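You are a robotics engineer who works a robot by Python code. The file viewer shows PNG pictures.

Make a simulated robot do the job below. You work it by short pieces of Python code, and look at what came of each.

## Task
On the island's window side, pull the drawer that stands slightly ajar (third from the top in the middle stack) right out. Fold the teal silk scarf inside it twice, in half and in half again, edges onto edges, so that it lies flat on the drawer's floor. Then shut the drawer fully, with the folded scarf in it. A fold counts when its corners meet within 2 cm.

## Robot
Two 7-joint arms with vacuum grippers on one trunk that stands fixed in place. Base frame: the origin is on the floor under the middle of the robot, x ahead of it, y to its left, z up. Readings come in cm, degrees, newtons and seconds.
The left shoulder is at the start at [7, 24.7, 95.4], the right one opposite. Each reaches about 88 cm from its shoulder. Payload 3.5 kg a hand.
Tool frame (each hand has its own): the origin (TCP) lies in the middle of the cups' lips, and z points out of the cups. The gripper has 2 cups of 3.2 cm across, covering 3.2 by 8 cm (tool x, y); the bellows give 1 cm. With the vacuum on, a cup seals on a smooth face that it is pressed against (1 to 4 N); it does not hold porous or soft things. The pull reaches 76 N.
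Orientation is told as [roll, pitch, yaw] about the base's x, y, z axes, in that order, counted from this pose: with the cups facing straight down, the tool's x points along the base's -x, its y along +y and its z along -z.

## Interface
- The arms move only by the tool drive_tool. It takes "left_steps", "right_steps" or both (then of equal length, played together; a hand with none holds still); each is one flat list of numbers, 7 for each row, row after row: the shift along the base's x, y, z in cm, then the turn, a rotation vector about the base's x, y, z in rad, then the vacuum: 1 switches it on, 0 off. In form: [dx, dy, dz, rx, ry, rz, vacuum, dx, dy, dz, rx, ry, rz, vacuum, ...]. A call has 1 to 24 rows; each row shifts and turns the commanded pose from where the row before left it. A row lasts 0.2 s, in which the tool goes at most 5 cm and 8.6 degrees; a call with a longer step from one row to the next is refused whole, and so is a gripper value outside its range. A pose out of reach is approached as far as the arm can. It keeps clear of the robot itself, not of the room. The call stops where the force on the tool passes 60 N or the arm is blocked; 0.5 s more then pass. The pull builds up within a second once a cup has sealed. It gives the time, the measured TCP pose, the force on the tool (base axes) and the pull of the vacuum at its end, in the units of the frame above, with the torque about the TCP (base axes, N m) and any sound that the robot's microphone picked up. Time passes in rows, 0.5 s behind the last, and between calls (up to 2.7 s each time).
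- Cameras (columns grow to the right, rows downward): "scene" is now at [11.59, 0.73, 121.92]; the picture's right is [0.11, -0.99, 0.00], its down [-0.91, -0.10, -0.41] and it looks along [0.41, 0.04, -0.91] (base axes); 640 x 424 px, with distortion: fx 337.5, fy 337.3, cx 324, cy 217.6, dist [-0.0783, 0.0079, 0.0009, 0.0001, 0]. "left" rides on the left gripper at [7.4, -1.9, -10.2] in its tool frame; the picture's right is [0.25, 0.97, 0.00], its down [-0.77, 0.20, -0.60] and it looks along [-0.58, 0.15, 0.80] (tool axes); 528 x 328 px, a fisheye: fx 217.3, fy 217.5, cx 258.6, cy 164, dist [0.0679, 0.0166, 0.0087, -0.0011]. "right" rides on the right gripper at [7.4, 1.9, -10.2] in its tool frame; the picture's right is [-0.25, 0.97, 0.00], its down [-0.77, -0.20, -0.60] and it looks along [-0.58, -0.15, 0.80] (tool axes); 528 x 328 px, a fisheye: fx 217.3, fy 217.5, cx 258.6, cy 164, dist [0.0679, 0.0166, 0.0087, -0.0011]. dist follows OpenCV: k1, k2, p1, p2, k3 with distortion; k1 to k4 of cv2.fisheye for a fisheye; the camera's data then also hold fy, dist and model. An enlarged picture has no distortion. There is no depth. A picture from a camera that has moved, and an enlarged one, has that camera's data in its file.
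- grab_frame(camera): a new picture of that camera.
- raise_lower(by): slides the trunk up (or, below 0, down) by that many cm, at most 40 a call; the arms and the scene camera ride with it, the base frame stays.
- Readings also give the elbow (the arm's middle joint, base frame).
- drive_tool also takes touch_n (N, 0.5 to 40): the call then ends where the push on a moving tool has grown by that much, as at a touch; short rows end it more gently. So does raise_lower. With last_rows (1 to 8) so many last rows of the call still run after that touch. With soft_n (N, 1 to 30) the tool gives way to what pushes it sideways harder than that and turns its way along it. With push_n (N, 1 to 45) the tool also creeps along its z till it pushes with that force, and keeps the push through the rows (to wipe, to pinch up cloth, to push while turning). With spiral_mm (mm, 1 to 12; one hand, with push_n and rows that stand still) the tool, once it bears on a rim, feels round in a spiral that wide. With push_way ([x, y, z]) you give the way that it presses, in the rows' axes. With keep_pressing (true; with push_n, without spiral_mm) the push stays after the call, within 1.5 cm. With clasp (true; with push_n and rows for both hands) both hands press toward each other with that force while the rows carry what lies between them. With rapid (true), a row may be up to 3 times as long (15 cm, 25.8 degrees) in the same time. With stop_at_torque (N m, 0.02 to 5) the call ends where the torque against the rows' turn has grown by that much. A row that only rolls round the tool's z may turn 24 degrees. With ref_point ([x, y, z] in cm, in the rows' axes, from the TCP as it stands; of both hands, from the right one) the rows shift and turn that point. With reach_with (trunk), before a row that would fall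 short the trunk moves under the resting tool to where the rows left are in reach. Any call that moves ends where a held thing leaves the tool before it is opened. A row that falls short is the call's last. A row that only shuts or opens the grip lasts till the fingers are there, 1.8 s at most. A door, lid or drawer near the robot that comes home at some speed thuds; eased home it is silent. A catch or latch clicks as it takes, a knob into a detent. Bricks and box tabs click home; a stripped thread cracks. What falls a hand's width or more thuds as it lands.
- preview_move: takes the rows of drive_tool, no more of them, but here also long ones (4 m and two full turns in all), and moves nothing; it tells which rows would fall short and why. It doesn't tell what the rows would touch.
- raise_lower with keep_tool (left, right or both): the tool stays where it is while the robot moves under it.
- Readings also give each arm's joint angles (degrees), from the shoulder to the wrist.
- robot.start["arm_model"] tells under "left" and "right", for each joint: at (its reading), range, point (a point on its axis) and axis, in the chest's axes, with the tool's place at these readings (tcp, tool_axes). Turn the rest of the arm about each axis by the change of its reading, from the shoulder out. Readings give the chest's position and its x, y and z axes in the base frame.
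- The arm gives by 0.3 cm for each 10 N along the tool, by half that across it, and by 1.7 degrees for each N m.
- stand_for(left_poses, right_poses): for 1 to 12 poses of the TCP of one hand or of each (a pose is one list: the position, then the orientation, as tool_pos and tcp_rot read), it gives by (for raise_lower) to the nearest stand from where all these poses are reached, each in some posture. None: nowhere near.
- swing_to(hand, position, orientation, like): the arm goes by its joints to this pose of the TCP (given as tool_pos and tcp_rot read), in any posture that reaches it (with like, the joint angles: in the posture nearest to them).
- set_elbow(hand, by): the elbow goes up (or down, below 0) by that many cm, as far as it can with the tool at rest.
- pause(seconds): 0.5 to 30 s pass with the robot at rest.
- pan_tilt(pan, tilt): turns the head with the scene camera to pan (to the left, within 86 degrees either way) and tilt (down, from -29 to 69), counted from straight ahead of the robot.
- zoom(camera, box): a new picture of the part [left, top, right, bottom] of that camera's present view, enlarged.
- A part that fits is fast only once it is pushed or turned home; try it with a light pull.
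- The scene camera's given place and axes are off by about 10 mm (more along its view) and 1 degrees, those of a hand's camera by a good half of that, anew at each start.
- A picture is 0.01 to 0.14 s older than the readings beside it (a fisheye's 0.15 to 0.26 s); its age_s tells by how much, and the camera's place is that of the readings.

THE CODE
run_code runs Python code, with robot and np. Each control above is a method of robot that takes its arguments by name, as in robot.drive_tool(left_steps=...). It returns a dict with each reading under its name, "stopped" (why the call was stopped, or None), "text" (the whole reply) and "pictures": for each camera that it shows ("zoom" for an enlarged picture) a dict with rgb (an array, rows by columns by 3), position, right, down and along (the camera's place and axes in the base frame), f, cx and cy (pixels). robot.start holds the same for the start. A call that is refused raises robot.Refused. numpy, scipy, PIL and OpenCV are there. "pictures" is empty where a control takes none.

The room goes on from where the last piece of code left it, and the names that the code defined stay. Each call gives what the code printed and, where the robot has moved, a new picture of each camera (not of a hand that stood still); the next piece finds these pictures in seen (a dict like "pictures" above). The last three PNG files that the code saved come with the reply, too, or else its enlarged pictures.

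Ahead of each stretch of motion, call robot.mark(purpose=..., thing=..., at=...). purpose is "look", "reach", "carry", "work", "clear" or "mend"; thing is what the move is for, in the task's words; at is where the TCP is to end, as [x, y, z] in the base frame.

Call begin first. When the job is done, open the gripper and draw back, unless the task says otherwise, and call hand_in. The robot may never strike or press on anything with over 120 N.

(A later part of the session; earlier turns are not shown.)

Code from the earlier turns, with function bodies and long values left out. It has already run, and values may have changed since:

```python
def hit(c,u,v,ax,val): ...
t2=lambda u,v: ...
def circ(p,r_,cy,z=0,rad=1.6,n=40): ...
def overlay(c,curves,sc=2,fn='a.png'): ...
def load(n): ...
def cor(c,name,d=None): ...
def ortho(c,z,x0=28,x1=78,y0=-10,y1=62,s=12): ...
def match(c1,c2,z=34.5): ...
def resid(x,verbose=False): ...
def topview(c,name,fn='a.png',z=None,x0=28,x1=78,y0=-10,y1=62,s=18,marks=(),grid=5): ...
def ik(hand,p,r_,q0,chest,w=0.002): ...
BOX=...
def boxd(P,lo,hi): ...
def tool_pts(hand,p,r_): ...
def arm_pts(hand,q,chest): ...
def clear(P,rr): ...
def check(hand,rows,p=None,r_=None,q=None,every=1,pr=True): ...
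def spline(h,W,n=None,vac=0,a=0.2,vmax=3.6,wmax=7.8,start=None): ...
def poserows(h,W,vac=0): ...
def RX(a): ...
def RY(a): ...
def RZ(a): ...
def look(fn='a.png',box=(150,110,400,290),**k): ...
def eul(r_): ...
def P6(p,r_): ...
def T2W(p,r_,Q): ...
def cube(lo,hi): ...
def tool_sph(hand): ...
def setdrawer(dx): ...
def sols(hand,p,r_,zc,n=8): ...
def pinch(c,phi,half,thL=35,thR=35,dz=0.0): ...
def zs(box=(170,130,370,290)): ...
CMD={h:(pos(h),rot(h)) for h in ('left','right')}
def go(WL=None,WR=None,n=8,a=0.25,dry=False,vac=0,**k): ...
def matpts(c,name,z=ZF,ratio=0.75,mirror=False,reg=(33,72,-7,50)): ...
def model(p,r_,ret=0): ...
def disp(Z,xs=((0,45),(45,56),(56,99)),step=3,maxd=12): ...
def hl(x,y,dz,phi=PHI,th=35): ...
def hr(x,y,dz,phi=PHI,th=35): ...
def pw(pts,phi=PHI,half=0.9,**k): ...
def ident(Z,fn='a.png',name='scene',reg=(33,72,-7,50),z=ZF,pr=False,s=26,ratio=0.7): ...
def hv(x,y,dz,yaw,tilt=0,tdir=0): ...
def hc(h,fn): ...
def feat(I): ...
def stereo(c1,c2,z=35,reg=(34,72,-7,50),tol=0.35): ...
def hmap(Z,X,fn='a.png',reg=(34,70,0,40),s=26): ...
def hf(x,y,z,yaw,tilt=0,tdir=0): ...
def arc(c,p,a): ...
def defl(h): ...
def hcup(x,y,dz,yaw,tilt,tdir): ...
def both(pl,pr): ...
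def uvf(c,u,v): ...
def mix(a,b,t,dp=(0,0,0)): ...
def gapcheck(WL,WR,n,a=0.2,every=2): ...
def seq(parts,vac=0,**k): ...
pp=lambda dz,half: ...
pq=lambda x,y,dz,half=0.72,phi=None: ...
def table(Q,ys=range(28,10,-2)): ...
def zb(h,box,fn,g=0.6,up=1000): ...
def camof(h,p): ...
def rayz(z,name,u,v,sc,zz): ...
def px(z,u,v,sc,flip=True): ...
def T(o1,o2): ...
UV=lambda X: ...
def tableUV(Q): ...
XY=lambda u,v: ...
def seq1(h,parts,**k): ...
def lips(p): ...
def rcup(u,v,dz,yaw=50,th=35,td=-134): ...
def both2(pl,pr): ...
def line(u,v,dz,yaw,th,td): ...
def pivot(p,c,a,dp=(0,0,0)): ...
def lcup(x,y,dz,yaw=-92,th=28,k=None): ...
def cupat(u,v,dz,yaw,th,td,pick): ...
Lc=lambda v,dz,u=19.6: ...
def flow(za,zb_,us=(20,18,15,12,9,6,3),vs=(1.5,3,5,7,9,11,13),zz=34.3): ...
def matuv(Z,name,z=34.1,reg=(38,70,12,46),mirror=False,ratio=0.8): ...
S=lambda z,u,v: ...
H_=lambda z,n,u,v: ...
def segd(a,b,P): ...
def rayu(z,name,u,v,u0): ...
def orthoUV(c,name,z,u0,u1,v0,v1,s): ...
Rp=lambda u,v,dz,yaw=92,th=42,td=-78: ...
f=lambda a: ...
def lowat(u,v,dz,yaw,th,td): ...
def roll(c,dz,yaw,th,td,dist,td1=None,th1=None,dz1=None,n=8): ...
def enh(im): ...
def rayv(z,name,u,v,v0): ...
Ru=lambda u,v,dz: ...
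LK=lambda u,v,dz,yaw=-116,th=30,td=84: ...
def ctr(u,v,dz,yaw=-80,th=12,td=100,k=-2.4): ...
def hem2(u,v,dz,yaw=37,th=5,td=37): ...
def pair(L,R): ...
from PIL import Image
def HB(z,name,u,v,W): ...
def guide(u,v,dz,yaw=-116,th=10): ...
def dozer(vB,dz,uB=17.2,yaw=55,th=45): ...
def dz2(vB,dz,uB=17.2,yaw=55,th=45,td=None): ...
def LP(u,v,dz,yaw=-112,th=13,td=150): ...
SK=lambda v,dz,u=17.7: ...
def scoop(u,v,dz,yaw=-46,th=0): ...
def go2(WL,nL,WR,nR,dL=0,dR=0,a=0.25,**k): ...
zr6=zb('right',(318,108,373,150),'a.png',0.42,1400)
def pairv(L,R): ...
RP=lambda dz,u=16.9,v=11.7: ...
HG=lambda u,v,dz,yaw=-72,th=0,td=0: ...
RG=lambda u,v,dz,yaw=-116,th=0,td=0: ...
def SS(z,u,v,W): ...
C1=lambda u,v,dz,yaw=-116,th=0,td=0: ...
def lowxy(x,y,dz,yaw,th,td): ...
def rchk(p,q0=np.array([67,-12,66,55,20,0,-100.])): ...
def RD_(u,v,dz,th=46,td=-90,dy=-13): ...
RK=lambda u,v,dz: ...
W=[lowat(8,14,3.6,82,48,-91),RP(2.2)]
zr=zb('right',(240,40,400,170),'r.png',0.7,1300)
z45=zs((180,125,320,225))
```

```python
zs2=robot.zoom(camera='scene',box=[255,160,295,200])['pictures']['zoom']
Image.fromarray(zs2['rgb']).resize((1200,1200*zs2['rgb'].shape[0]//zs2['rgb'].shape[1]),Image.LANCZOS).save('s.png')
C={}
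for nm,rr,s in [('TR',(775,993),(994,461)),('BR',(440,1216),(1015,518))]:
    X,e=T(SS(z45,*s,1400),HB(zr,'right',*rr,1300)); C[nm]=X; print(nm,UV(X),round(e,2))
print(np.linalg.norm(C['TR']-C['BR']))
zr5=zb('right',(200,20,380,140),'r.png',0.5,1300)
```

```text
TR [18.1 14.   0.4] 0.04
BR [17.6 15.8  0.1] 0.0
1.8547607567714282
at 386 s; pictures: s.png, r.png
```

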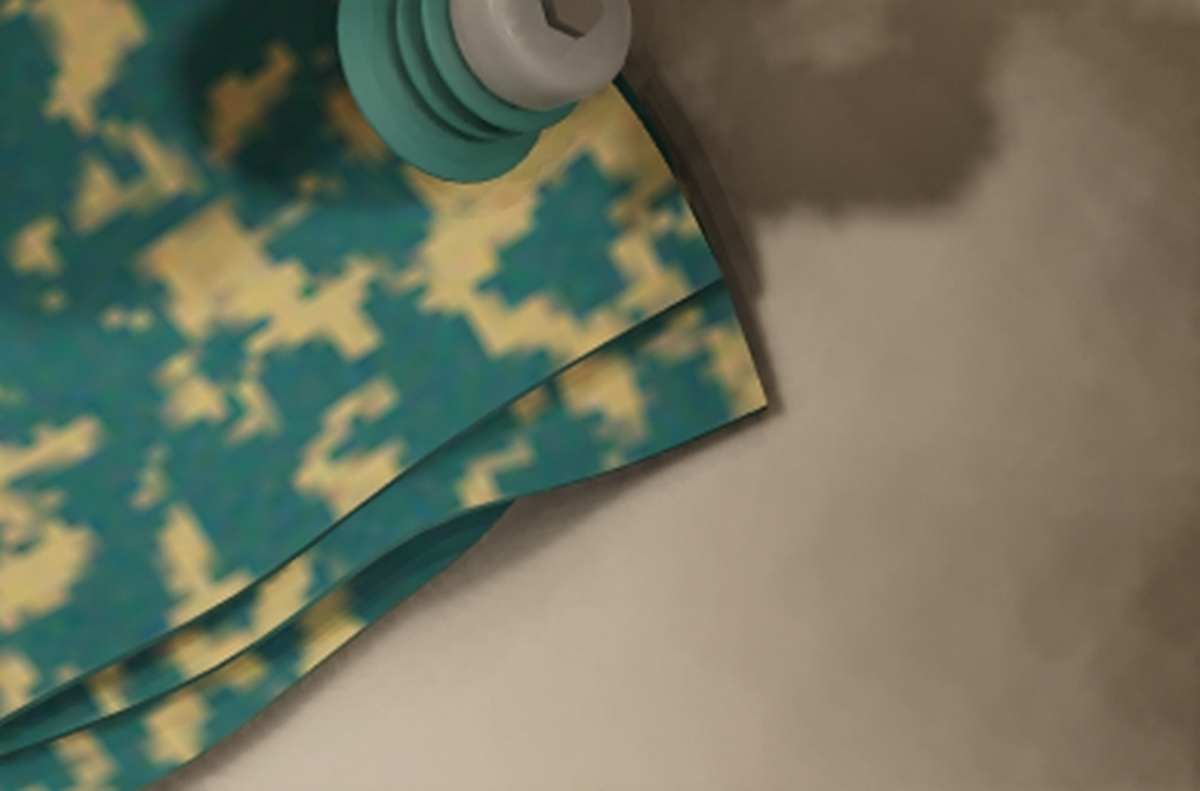

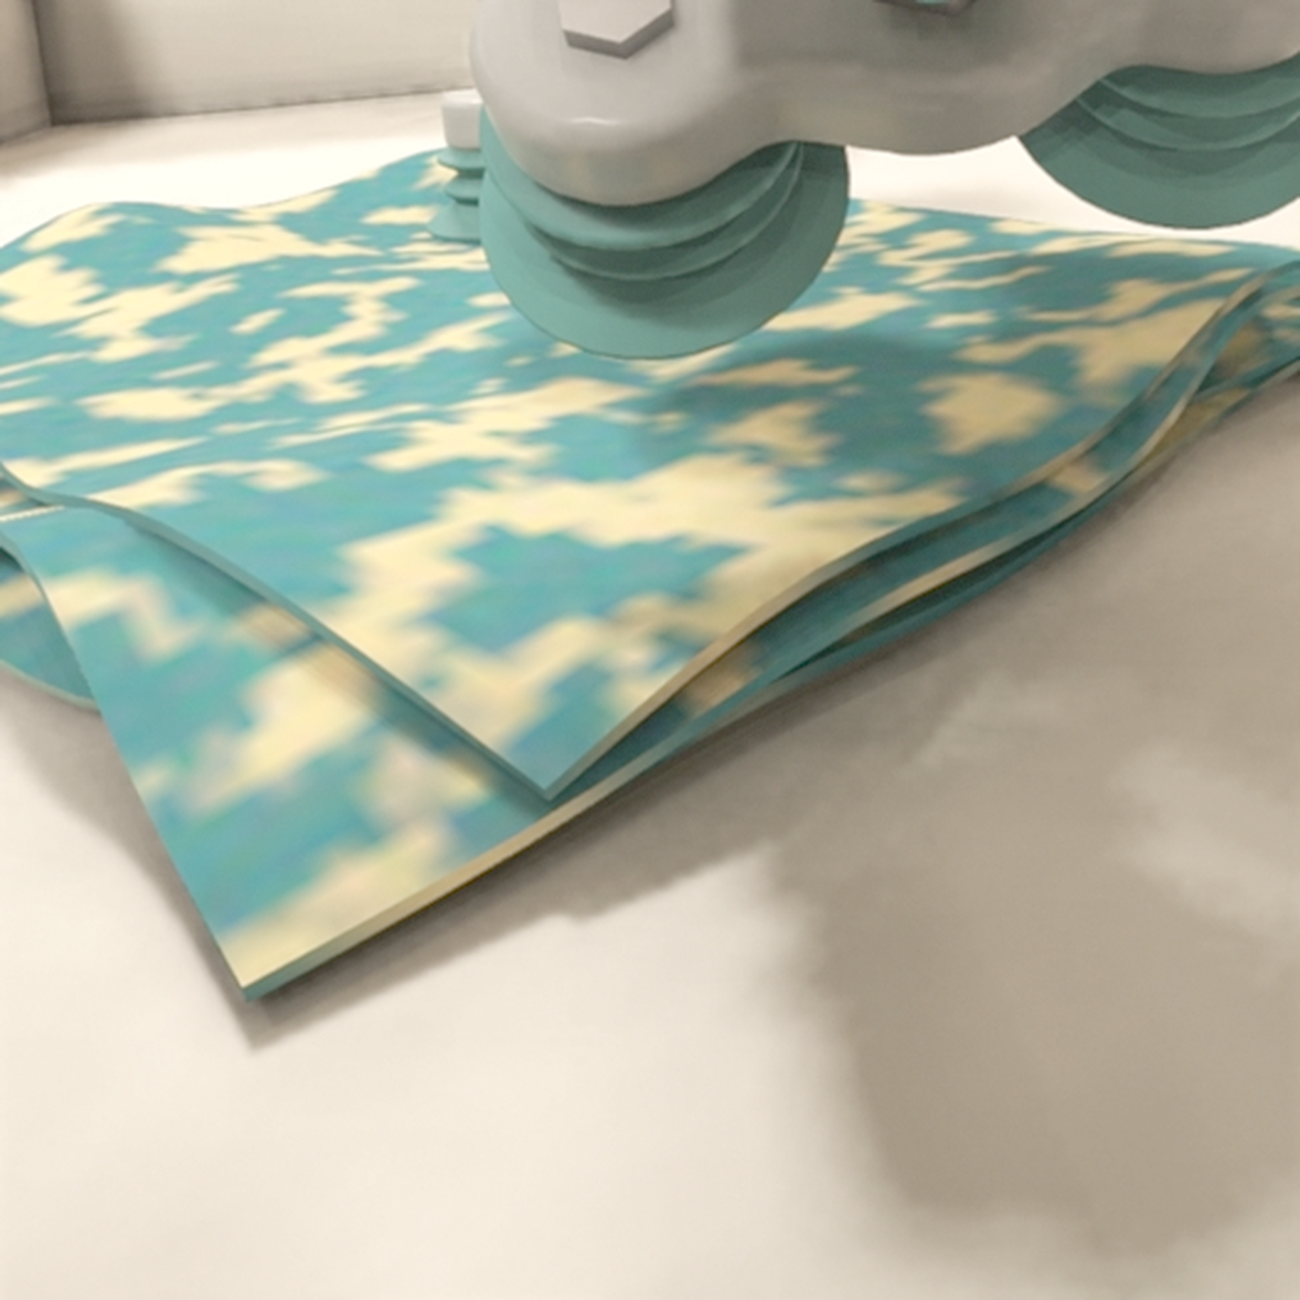

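```python
c=cor(z45,'scene'); sc=1400/640
def sp(u,v,zz,c=c): return UV(hit(c,(u+.5)/sc-.5,(v+.5)/sc-.5,2,zz))
print('lower hem',[sp(u,v,33.7) for u,v in [(328,891),(420,850),(500,803),(560,773),(660,725),(745,685),(800,645),(850,605),(892,566)]])
print('BR hem',[sp(u,v,34.0) for u,v in [(700,665),(760,638),(820,600),(870,572),(920,556),(970,538)]])
print('TR hem',[sp(u,v,34.1) for u,v in [(360,847),(440,806),(560,725),(660,668),(760,612),(850,550),(920,500)]])
print('crest',[sp(u,v,33.9) for u,v in [(129,482),(200,435),(250,400),(510,260),(600,210),(700,160),(776,124)]])
print('side',[sp(u,v,34.1) for u,v in [(776,124),(812,175),(870,260),(950,375),(975,415),(994,461)]])
za=zb('right',(310,20,375,75),'r.png',0.45,1300)
zb_=zb('right',(255,25,325,90),'r2.png',0.45,1300)
zc=zb('right',(165,60,275,140),'r3.png',0.45,1300)
```

```text
lower hem [array([-3.4, 14.1,  0.4]), array([-0.9, 14.5,  0.4]), array([ 1.5, 14.6,  0.4]), array([ 3.2, 14.9,  0.4]), array([ 6.1, 15.3,  0.4]), array([ 8.6, 15.7,  0.4]), array([10.5, 15.6,  0.4]), array([12.3, 15.4,  0.4]), array([13.9, 15.1,  0.4])]
BR hem [array([ 8. , 14.6,  0.7]), array([ 9.7, 14.9,  0.7]), array([11.7, 14.9,  0.7]), array([13.3, 15. ,  0.7]), array([14.6, 15.5,  0.7]), array([16.1, 15.9,  0.7])]
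TR hem [array([-2.1, 13.7,  0.8]), array([ 0.2, 14. ,  0.8]), array([ 4. , 13.9,  0.8]), array([ 7. , 14.1,  0.8]), array([10.2, 14.3,  0.8]), array([13.2, 14.2,  0.8]), array([15.6, 14.1,  0.8])]
crest [array([-1.5, -0.1,  0.6]), array([ 0.9, -0.3,  0.6]), array([ 2.5, -0.4,  0.6]), array([10.9,  0. ,  0.6]), array([13.9,  0.1,  0.6]), array([17.2,  0.4,  0.6]), array([19.7,  0.7,  0.6])]
side [array([19.6,  0.9,  0.8]), array([19.4,  3. ,  0.8]), array([19.1,  6.6,  0.8]), array([18.7, 11.2,  0.8]), array([18.5, 12.7,  0.8]), array([18. , 14.3,  0.8])]
at 386 s; pictures: r.png, r2.png, r3.png
```

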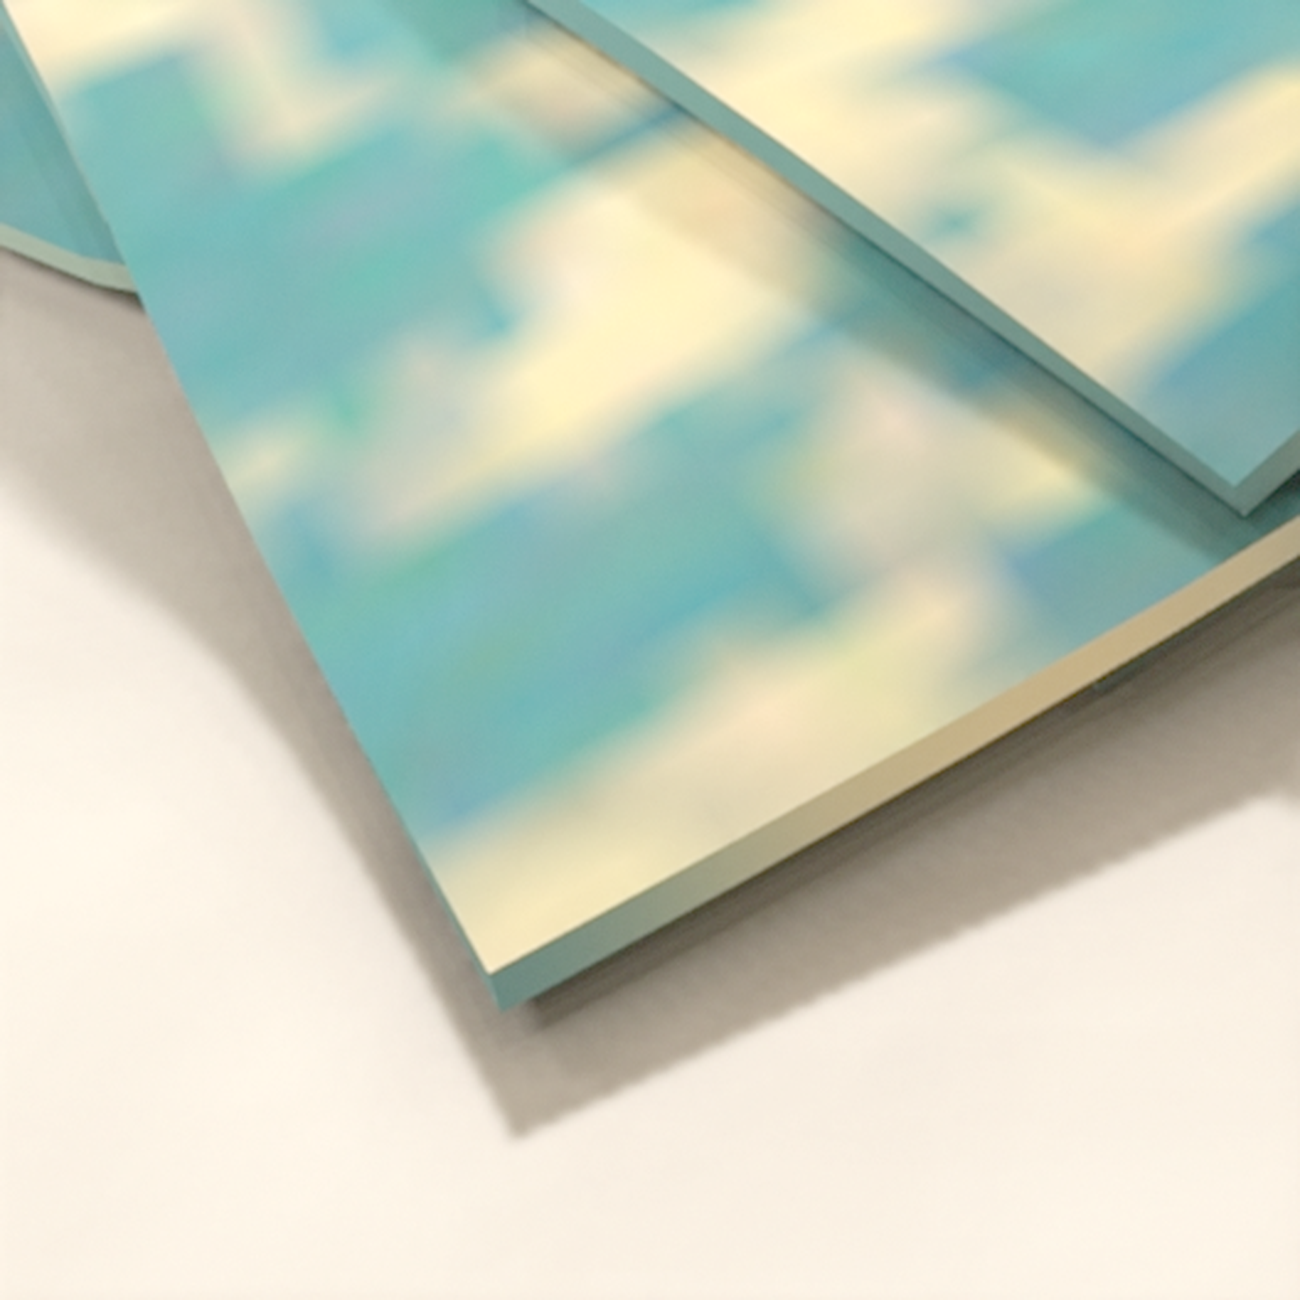

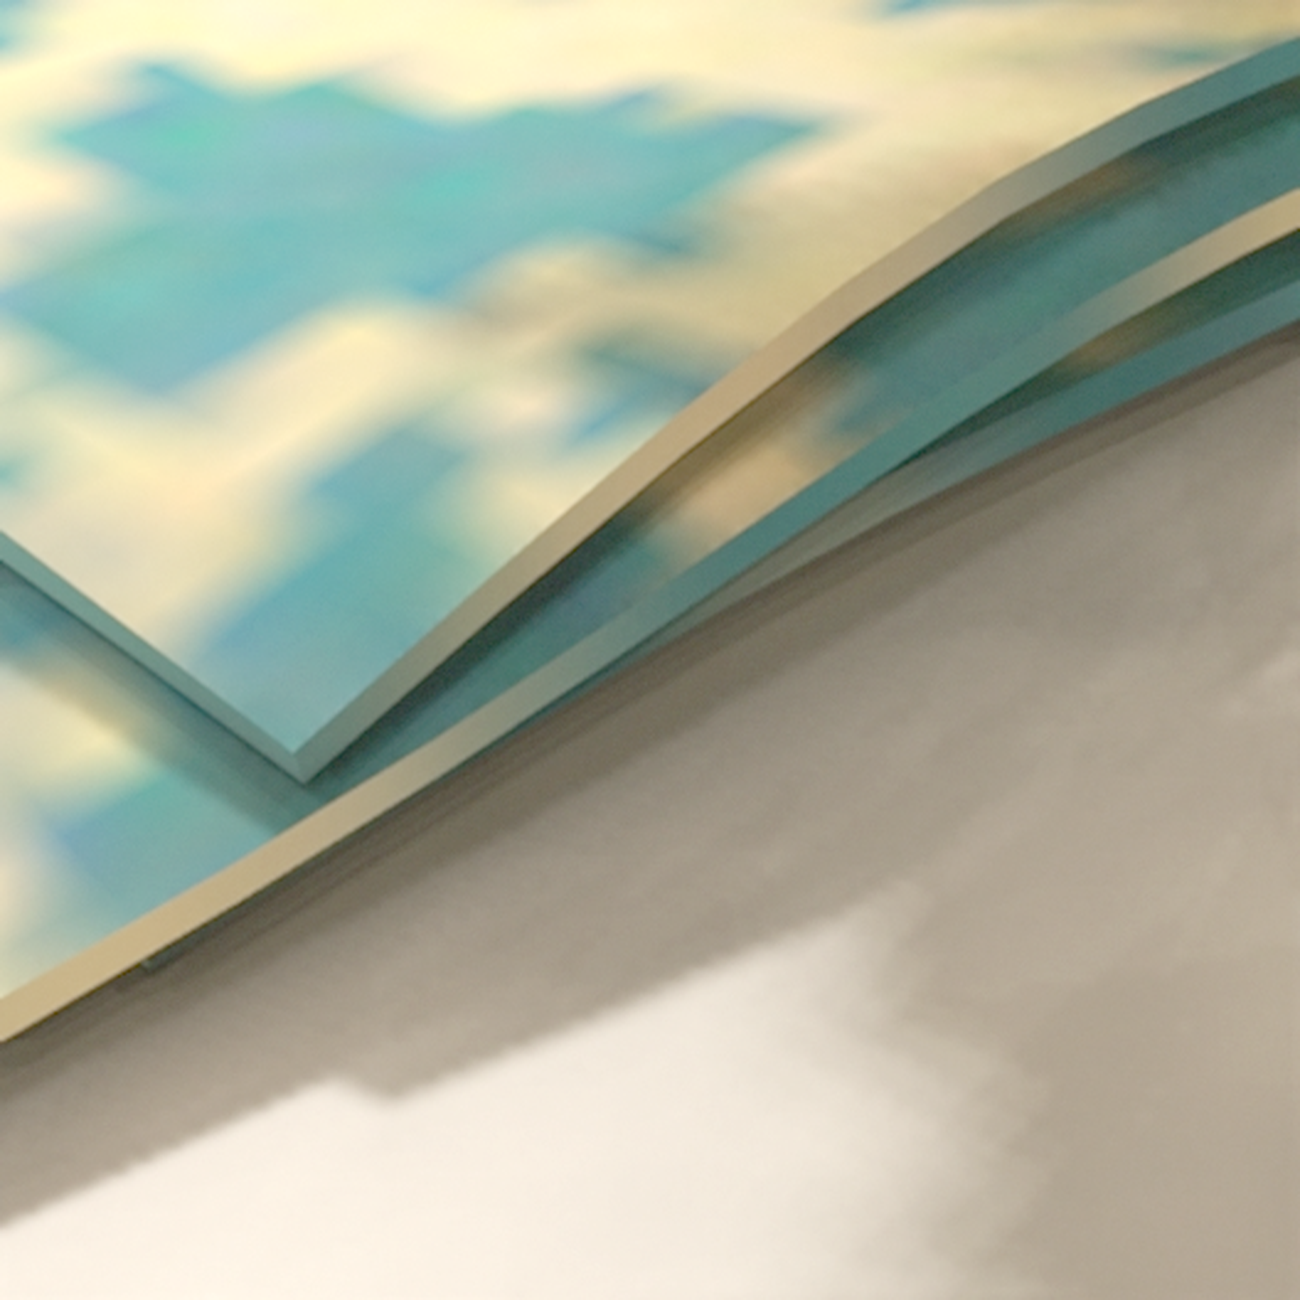

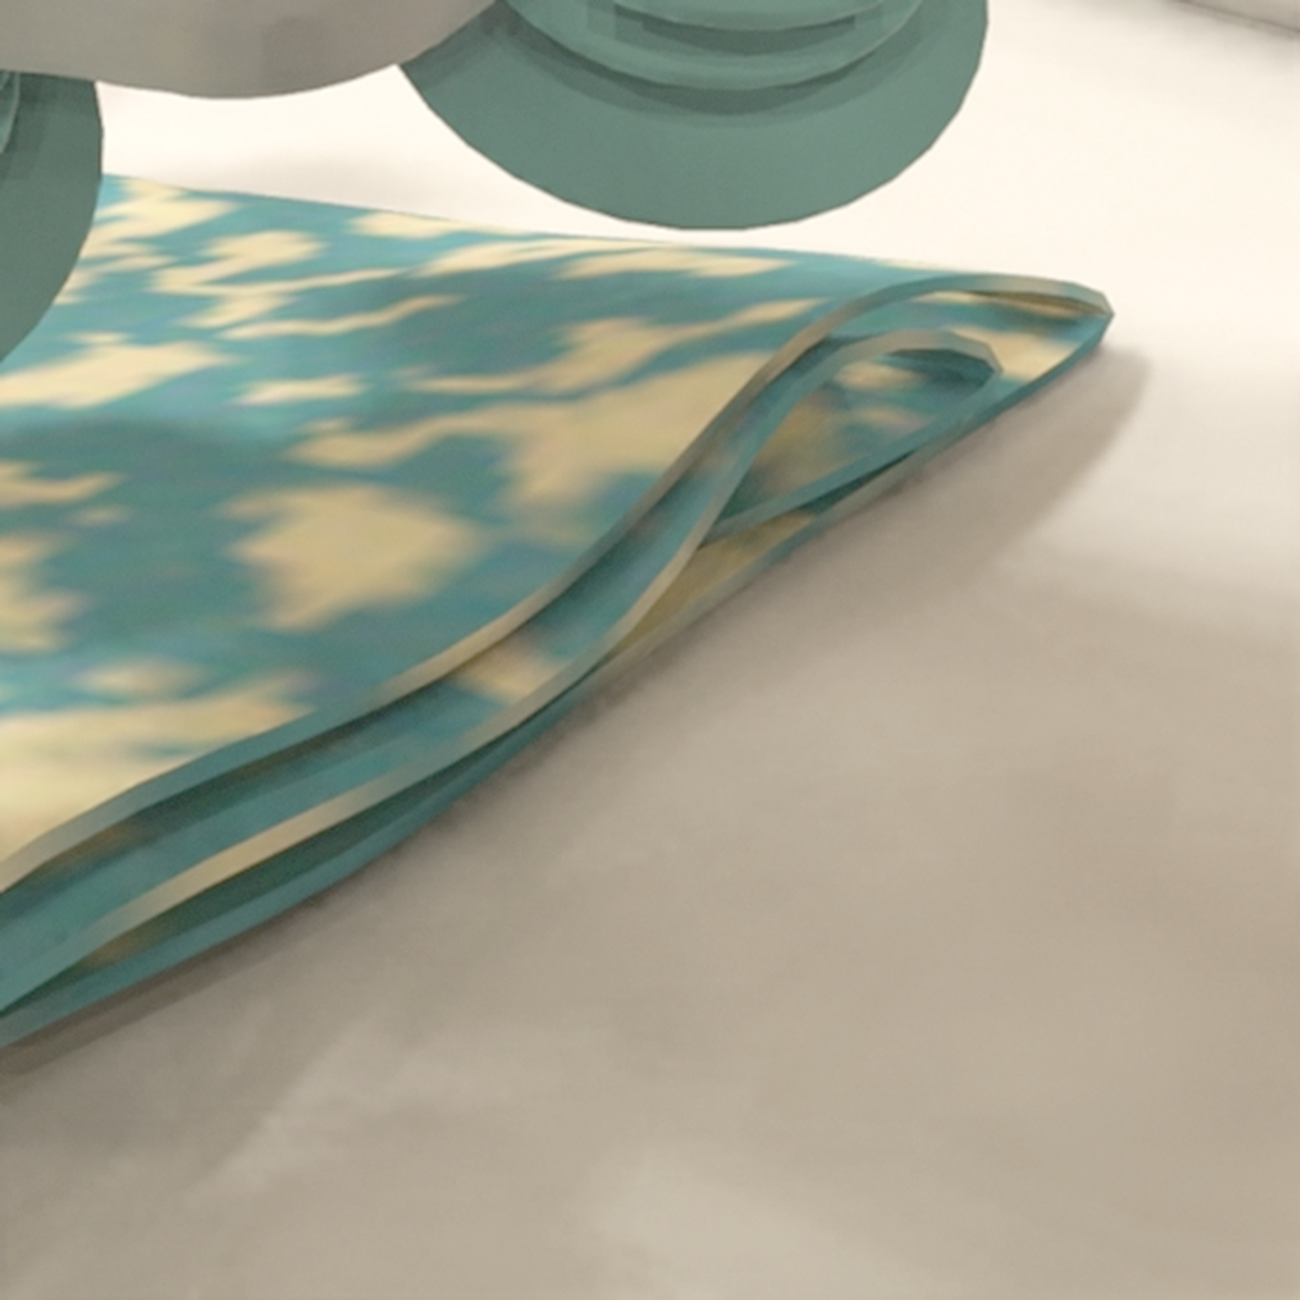

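```python
def rz(z,u,v,h,W=1300): return UV(rayz(z,'right',u,v,W/z['rgb'].shape[1],33.3+h))
print('TL tip',[rz(za,1098,687,h) for h in (-0.1,0,0.1)])
print('BR tip',[rz(za,495,990,h) for h in (0.1,0.2,0.3)])
print('TR tip',[rz(za,1240,500,h) for h in (0.3,0.4,0.5)])
for h in (0,0.15): print('TL edge',h,[rz(zc,u,v,h) for u,v in [(1100,335),(1000,400),(900,472),(750,580),(620,670),(300,895)]],[rz(zb_,u,v,h) for u,v in [(1280,315),(900,500),(650,650)]])
for h in (0.1,0.25,0.4): print('BL edge',h,[rz(zc,u,v,h) for u,v in [(997,372),(930,425),(850,470),(770,512),(700,545)]])
for h in (0.2,0.35,0.5): print('BL hem',h,[rz(zr,u,v,h) for u,v in [(5,770),(80,805),(150,845),(215,880),(268,897)]],[rz(za,u,v,h) for u,v in [(5,237),(70,265),(130,280)]])
print('G',[rz(zc,1110,315,h) for h in (0.2,0.4,0.6)])
```

```text
TL tip [array([17.8, 14.3, -0.1]), array([17.9, 14.4,  0. ]), array([18. , 14.4,  0.1])]
BR tip [array([17.7, 15.8,  0.1]), array([17.8, 15.9,  0.2]), array([17.9, 15.9,  0.3])]
TR tip [array([18. , 13.9,  0.3]), array([18.1, 14. ,  0.4]), array([18.3, 14.1,  0.5])]
TL edge 0 [array([19.6, -0. ,  0. ]), array([19.4,  1.8,  0. ]), array([19.3,  3.5,  0. ]), array([19.1,  5.7,  0. ]), array([19. ,  7.2,  0. ]), array([18.8, 10.1,  0. ])] [array([18.7, 10.5,  0. ]), array([18.3, 11.9,  0. ]), array([18.1, 12.8,  0. ])]
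TL edge 0.15 [array([19.8,  0.4,  0.1]), array([19.6,  2.2,  0.1]), array([19.4,  3.9,  0.1]), array([19.3,  6. ,  0.1]), array([19.2,  7.5,  0.1]), array([18.9, 10.3,  0.1])] [array([18.8, 10.7,  0.1]), array([18.4, 12.1,  0.1]), array([18.3, 13. ,  0.1])]
BL edge 0.1 [array([19.3,  1.5,  0.1]), array([19.3,  2.8,  0.1]), array([19.1,  3.9,  0.1]), array([18.9,  4.9,  0.1]), array([18.7,  5.6,  0.1])]
BL edge 0.25 [array([19.4,  1.9,  0.2]), array([19.4,  3.2,  0.2]), array([19.2,  4.3,  0.2]), array([19.1,  5.2,  0.2]), array([18.9,  5.9,  0.2])]
BL edge 0.4 [array([19.6,  2.3,  0.4]), array([19.6,  3.6,  0.4]), array([19.4,  4.6,  0.4]), array([19.2,  5.5,  0.4]), array([19.1,  6.2,  0.4])]
BL hem 0.2 [array([ 9.7, 15.7,  0.2]), array([11.1, 15.5,  0.2]), array([12.3, 15.4,  0.2]), array([13.3, 15.3,  0.2]), array([13.9, 15.2,  0.2])] [array([13.3, 15.3,  0.2]), array([13.6, 15.2,  0.2]), array([13.9, 15.2,  0.2])]
BL hem 0.35 [array([10.1, 15.8,  0.4]), array([11.4, 15.6,  0.4]), array([12.6, 15.5,  0.4]), array([13.6, 15.4,  0.4]), array([14.2, 15.3,  0.4])] [array([13.6, 15.4,  0.4]), array([13.9, 15.3,  0.4]), array([14.2, 15.2,  0.4])]
BL hem 0.5 [array([10.5, 15.8,  0.5]), array([11.8, 15.7,  0.5]), array([12.9, 15.6,  0.5]), array([13.9, 15.5,  0.5]), array([14.5, 15.3,  0.5])] [array([13.9, 15.5,  0.5]), array([14.2, 15.4,  0.5]), array([14.5, 15.3,  0.5])]
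G [array([19.7,  0.1,  0.2]), array([19.9,  0.7,  0.4]), array([20.1,  1.3,  0.6])]
at 386 s; pictures: none, as the robot has not moved
```

```python
import os,glob
fs=sorted(glob.glob('*.png'),key=os.path.getmtime); print(os.getcwd(),len(fs)); print(fs[-40:])
cands=[(k,v) for k,v in globals().items() if isinstance(v,dict) and 'rgb' in v]
print([(k,v['rgb'].shape[:2],UV(np.array(v['position'])).tolist()) for k,v in cands if np.array(v['position'])[2]<60])
```

```text
/workdir/runs/start0 13
['scene0.png', 'right0.png', 'left0.png', 'c.png', 'q.png', 'a0.png', 'b.png', 'a.png', 'l.png', 's.png', 'r.png', 'r2.png', 'r3.png']
[('ZLl', (528, 528), [-25.3, 20.7, 5.4]), ('ZL2', (528, 528), [-5.2, -3.6, 15.5]), ('a', (528, 528), [5.1, 23.9, 3.3]), ('b', (328, 528), [1.6, -3.3, 10.0]), ('zc', (528, 528), [25.8, 19.4, 5.4]), ('L4', (328, 528), [-17.4, 7.8, 22.8]), ('zr', (528, 528), [25.8, 19.4, 5.4]), ('zl', (528, 528), [1.6, -3.3, 10.0]), ('L5', (328, 528), [-3.4, -0.5, 16.9]), ('fl', (328, 528), [1.6, -3.3, 10.0]), ('zr2', (528, 528), [5.1, 23.9, 3.3]), ('zl2', (528, 528), [1.6, -3.3, 10.0]), ('fL', (328, 528), [8.7, 5.3, 9.1]), ('fR', (328, 528), [8.6, 24.2, 5.0]), ('cR', (528, 528), [23.7, 28.0, 8.6]), ('fL2', (328, 528), [-9.2, -5.3, 10.2]), ('fR2', (328, 528), [19.4, 25.5, 16.4]), ('zh', (528, 528), [10.5, 27.7, 4.2]), ('cL', (328, 528), [5.9, 12.4, 20.7]), ('cRr', (328, 528), [25.2, 28.7, 20.9]), ('z_', (528, 528), [16.7, 22.5, 4.8]), ('c1', (528, 528), [3.1, 23.0, 6.8]), ('c3', (528, 528), [27.8, 21.4, 5.9]), ('g', (328, 528), [-7.5, 7.3, 9.2]), ('g2', (328, 528), [29.7, 20.2, 4.3]), ('zR0', (528, 528), [8.6, 24.2, 5.0]), ('zR', (528, 528), [8.6, 24.2, 4.9]), ('zL', (528, 528), [5.6, -7.4, 8.8]), ('zR1', (528, 528), [8.6, 24.2, 5.0]), ('zL1', (528, 528), [5.6, -5.2, 8.7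]), ('zR2', (528, 528), [8.6, 24.2, 4.9]), ('zL2', (528, 528), [5.8, -3.3, 8.1]), ('zL3', (528, 528), [5.8, -3.1, 7.6]), ('zR3', (528, 528), [16.4, 22.8, 7.3]), ('zR3b', (528, 528), [16.4, 22.8, 7.3]), ('zR4', (528, 528), [16.5, 24.1, 5.2]), ('zL4', (528, 528), [5.8, -3.1, 7.6]), ('zR5', (528, 528), [16.1, 23.9, 4.9]), ('zL5', (528, 528), [5.8, -3.1, 7.6]), ('zR5b', (528, 528), [16.1, 23.9, 4.9]), ('zR6', (528, 528), [15.9, 22.4, 6.8]), ('zL6', (528, 528), [5.4, -5.5, 7.7]), ('zR6b', (528, 528), [15.9, 22.4, 6.8]), ('zR6c', (528, 528), [15.9, 22.4, 6.8]), ('zV1', (528, 528), [29.7, 20.2, 4.3]), ('zV2', (528, 528), [29.7, 20.2, 4.3]), ('zV3', (528, 528), [29.7, 20.2, 4.3]), ('zV4', (528, 528), [29.7, 20.2, 4.3]), ('zR8', (528, 528), [18.1, 24.1, 3.9]), ('zL8', (528, 528), [5.4, -5.5, 7.7]), ('zR8b', (528, 528), [18.1, 24.1, 3.9]), ('zR8c', (528, 528), [18.1, 24.1, 3.9]), ('zR9', (528, 528), [18.9, 23.0, 3.7]), ('zL9', (528, 528), [5.4, -5.5, 7.7]), ('zR9b', (528, 528), [18.9, 23.0, 3.7]), ('zR9c', (528, 528), [18.9, 23.0, 3.7]), ('zR9d', (528, 528), [18.9, 23.0, 3.7]), ('zR10', (528, 528), [10.0, 27.4, 4.3]), ('zR10b', (528, 528), [10.0, 27.4, 4.3]), ('zK', (528, 528), [10.0, 27.4, 4.3]), ('zK2', (528, 528), [10.0, 27.4, 4.3]), ('zR11', (528, 528), [16.7, 22.5, 4.8]), ('zR12', (528, 528), [16.7, 22.5, 4.8]), ('zR13', (528, 528), [16.7, 22.5, 4.8]), ('zL13', (528, 528), [-10.9, 3.5, 6.2]), ('zRK', (528, 528), [16.7, 22.5, 4.8]), ('zR14', (528, 528), [16.7, 22.5, 4.8]), ('zL14', (528, 528), [-11.9, 3.4, 6.0]), ('zR14b', (528, 528), [16.7, 22.5, 4.8]), ('zR15', (528, 528), [14.6, 25.0, 3.0]), ('zR16', (528, 528), [14.6, 25.0, 3.0]), ('zR16b', (528, 528), [14.6, 25.0, 3.0]), ('zR16c', (528, 528), [14.6, 25.0, 3.0]), ('za', (528, 528), [25.8, 19.4, 5.4]), ('zb1', (528, 528), [14.6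, 25.0, 3.0]), ('zh2', (528, 528), [10.5, 27.7, 4.2]), ('zd0', (528, 528), [9.4, 27.6, 3.0]), ('zd1', (528, 528), [9.3, 26.2, 2.9]), ('zd2', (528, 528), [9.3, 25.1, 2.9]), ('zd3', (528, 528), [9.3, 25.1, 2.9]), ('zd4', (528, 528), [9.3, 25.1, 2.9]), ('zd5', (528, 528), [8.9, 23.3, 6.3]), ('zd6', (528, 528), [9.0, 23.2, 6.0]), ('zd7', (528, 528), [9.0, 23.1, 5.8]), ('zd8', (528, 528), [9.0, 23.0, 5.8]), ('zl3', (528, 528), [-6.0, -0.6, 14.6]), ('zd9', (528, 528), [9.0, 23.0, 5.8]), ('zv', (528, 528), [21.1, 24.4, 4.5]), ('zv2', (528, 528), [21.1, 24.4, 4.5]), ('fr', (328, 528), [4.7, 25.2, 7.4]), ('zr0', (528, 528), [23.7, 23.4, 4.3]), ('zr1', (528, 528), [23.7, 23.4, 4.3]), ('zr3', (528, 528), [3.4, 23.9, 6.1]), ('zr4', (528, 528), [4.7, 25.2, 7.4]), ('zr5', (528, 528), [25.8, 19.4, 5.4]), ('zr6', (528, 528), [27.5, 17.9, 3.3]), ('zr7', (528, 528), [27.5, 17.9, 3.3]), ('zr8', (528, 528), [19.7, 17.7, 4.5]), ('zr9', (528, 528), [19.7, 17.7, 2.7]), ('zr10', (528, 528), [19.5, 17.7, 2.7]), ('zr11', (528, 528), [19.5, 17.7, 2.7]), ('zr12', (528, 528), [19.6, 17.7, 2.7]), ('zl4', (528, 528), [-6.0, -0.6, 14.6]), ('zr13', (528, 528), [19.6, 17.7, 2.7]), ('zr14', (528, 528), [19.6, 18.2, 4.7]), ('zb_', (528, 528), [25.8, 19.4, 5.4])]
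at 386 s; pictures: none, as the robot has not moved
```

```python
from PIL import ImageDraw
def sheet(names,fn,S=440,nc=3):
    nr=(len(names)+nc-1)//nc; im=Image.new('RGB',(S*nc,S*nr))
    for i,n in enumerate(names):
        a=globals()[n]['rgb'][::-1,::-1].astype(float)/255
        t=Image.fromarray((255*np.clip(a/np.percentile(a,99),0,1)**0.6).astype(np.uint8)).resize((S,S),Image.LANCZOS); ImageDraw.Draw(t).text((5,5),n,fill=(255,0,0)); im.paste(t,(S*(i%nc),S*(i//nc)))
    im.save(fn)
sheet(['zv','zv2','zr0','zr1','zr6','zr7','zr8','zr9','zr10'],'a.png')
sheet(['zr11','zr12','zr13','zr14','zR15','zR16','zR16b','zR16c','zb1'],'b.png')
```

```text
at 386 s; pictures: a.png, b.png
```

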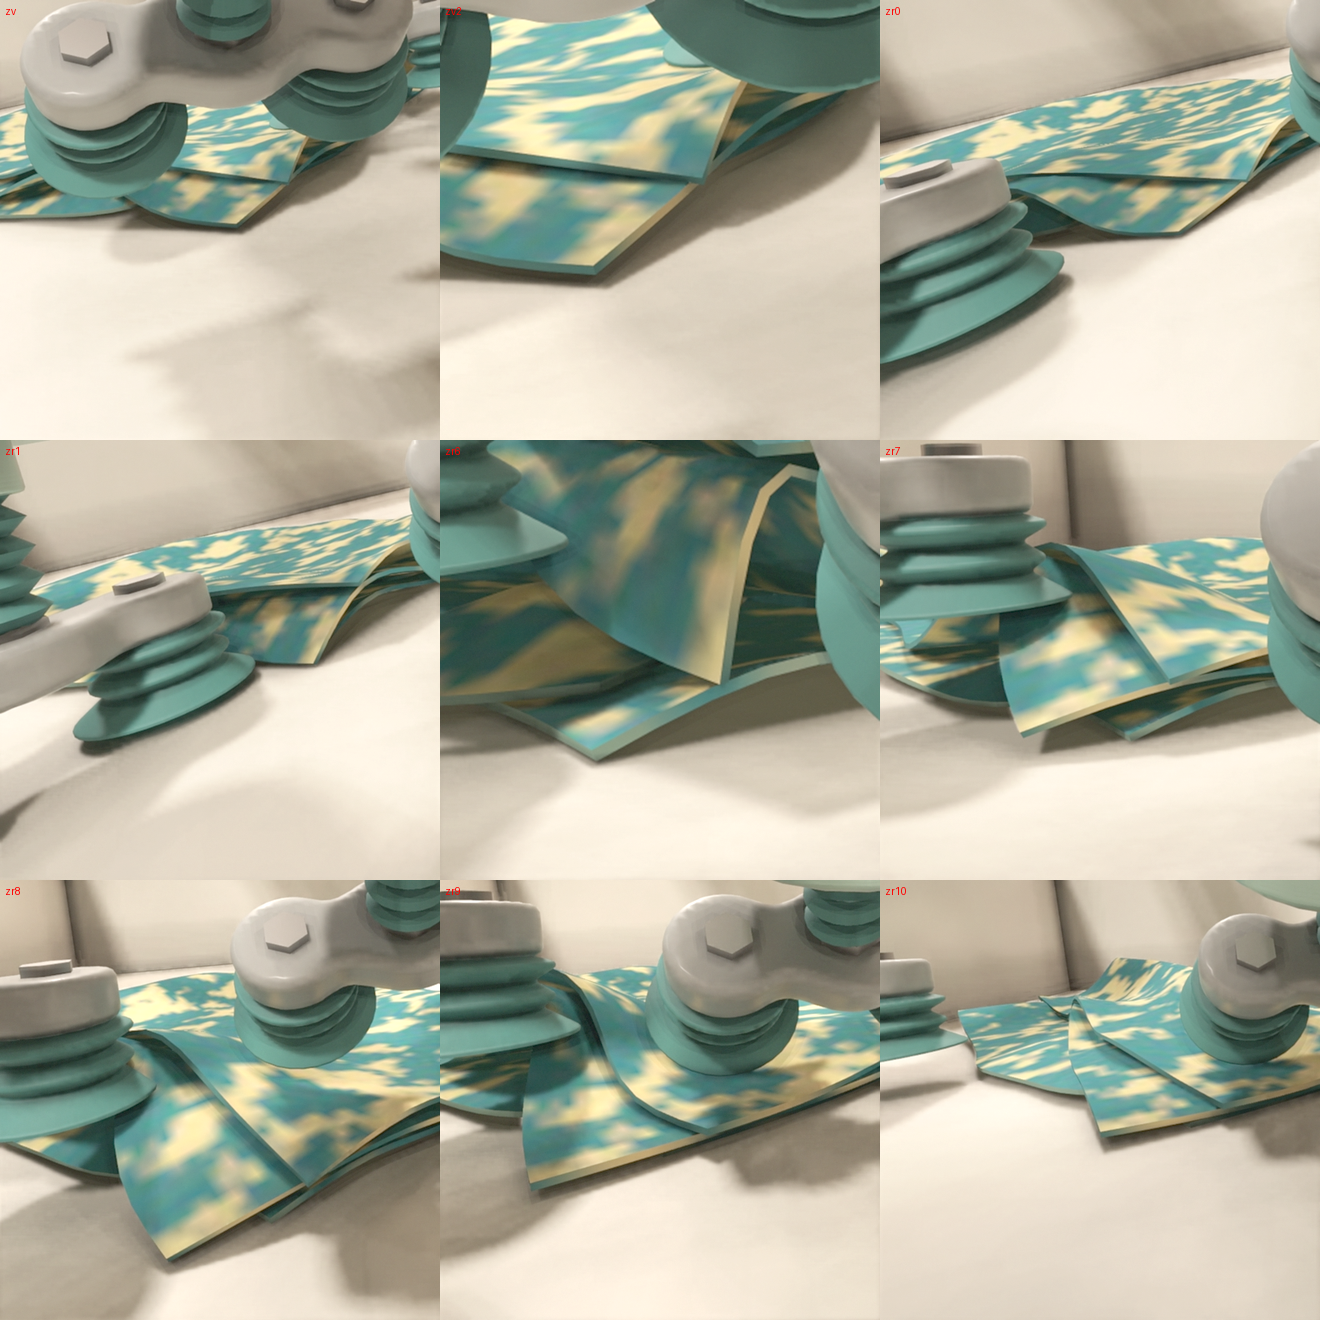

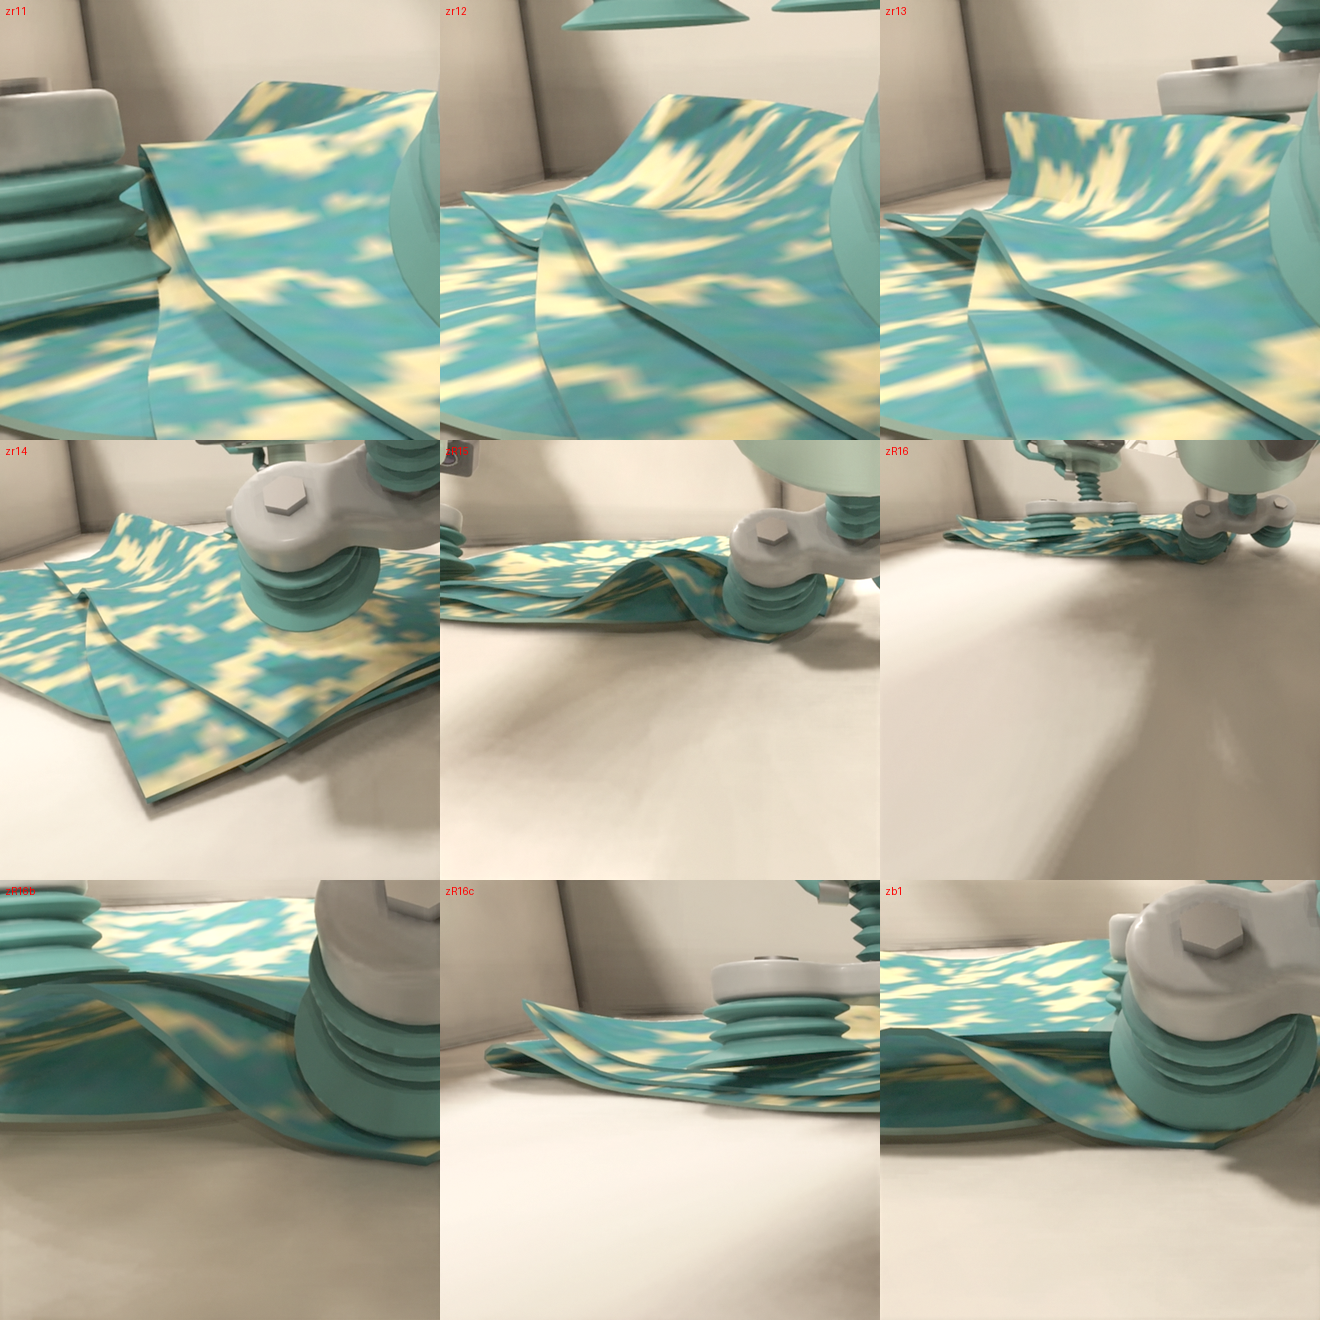

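```python
sheet(['zr6'],'a.png',S=1300,nc=1); sheet(['zr7'],'b.png',S=1300,nc=1)
print(UV(np.array(zr6['position'])))
```

```text
[27.5 17.9  3.3]
at 386 s; pictures: a.png, b.png
```

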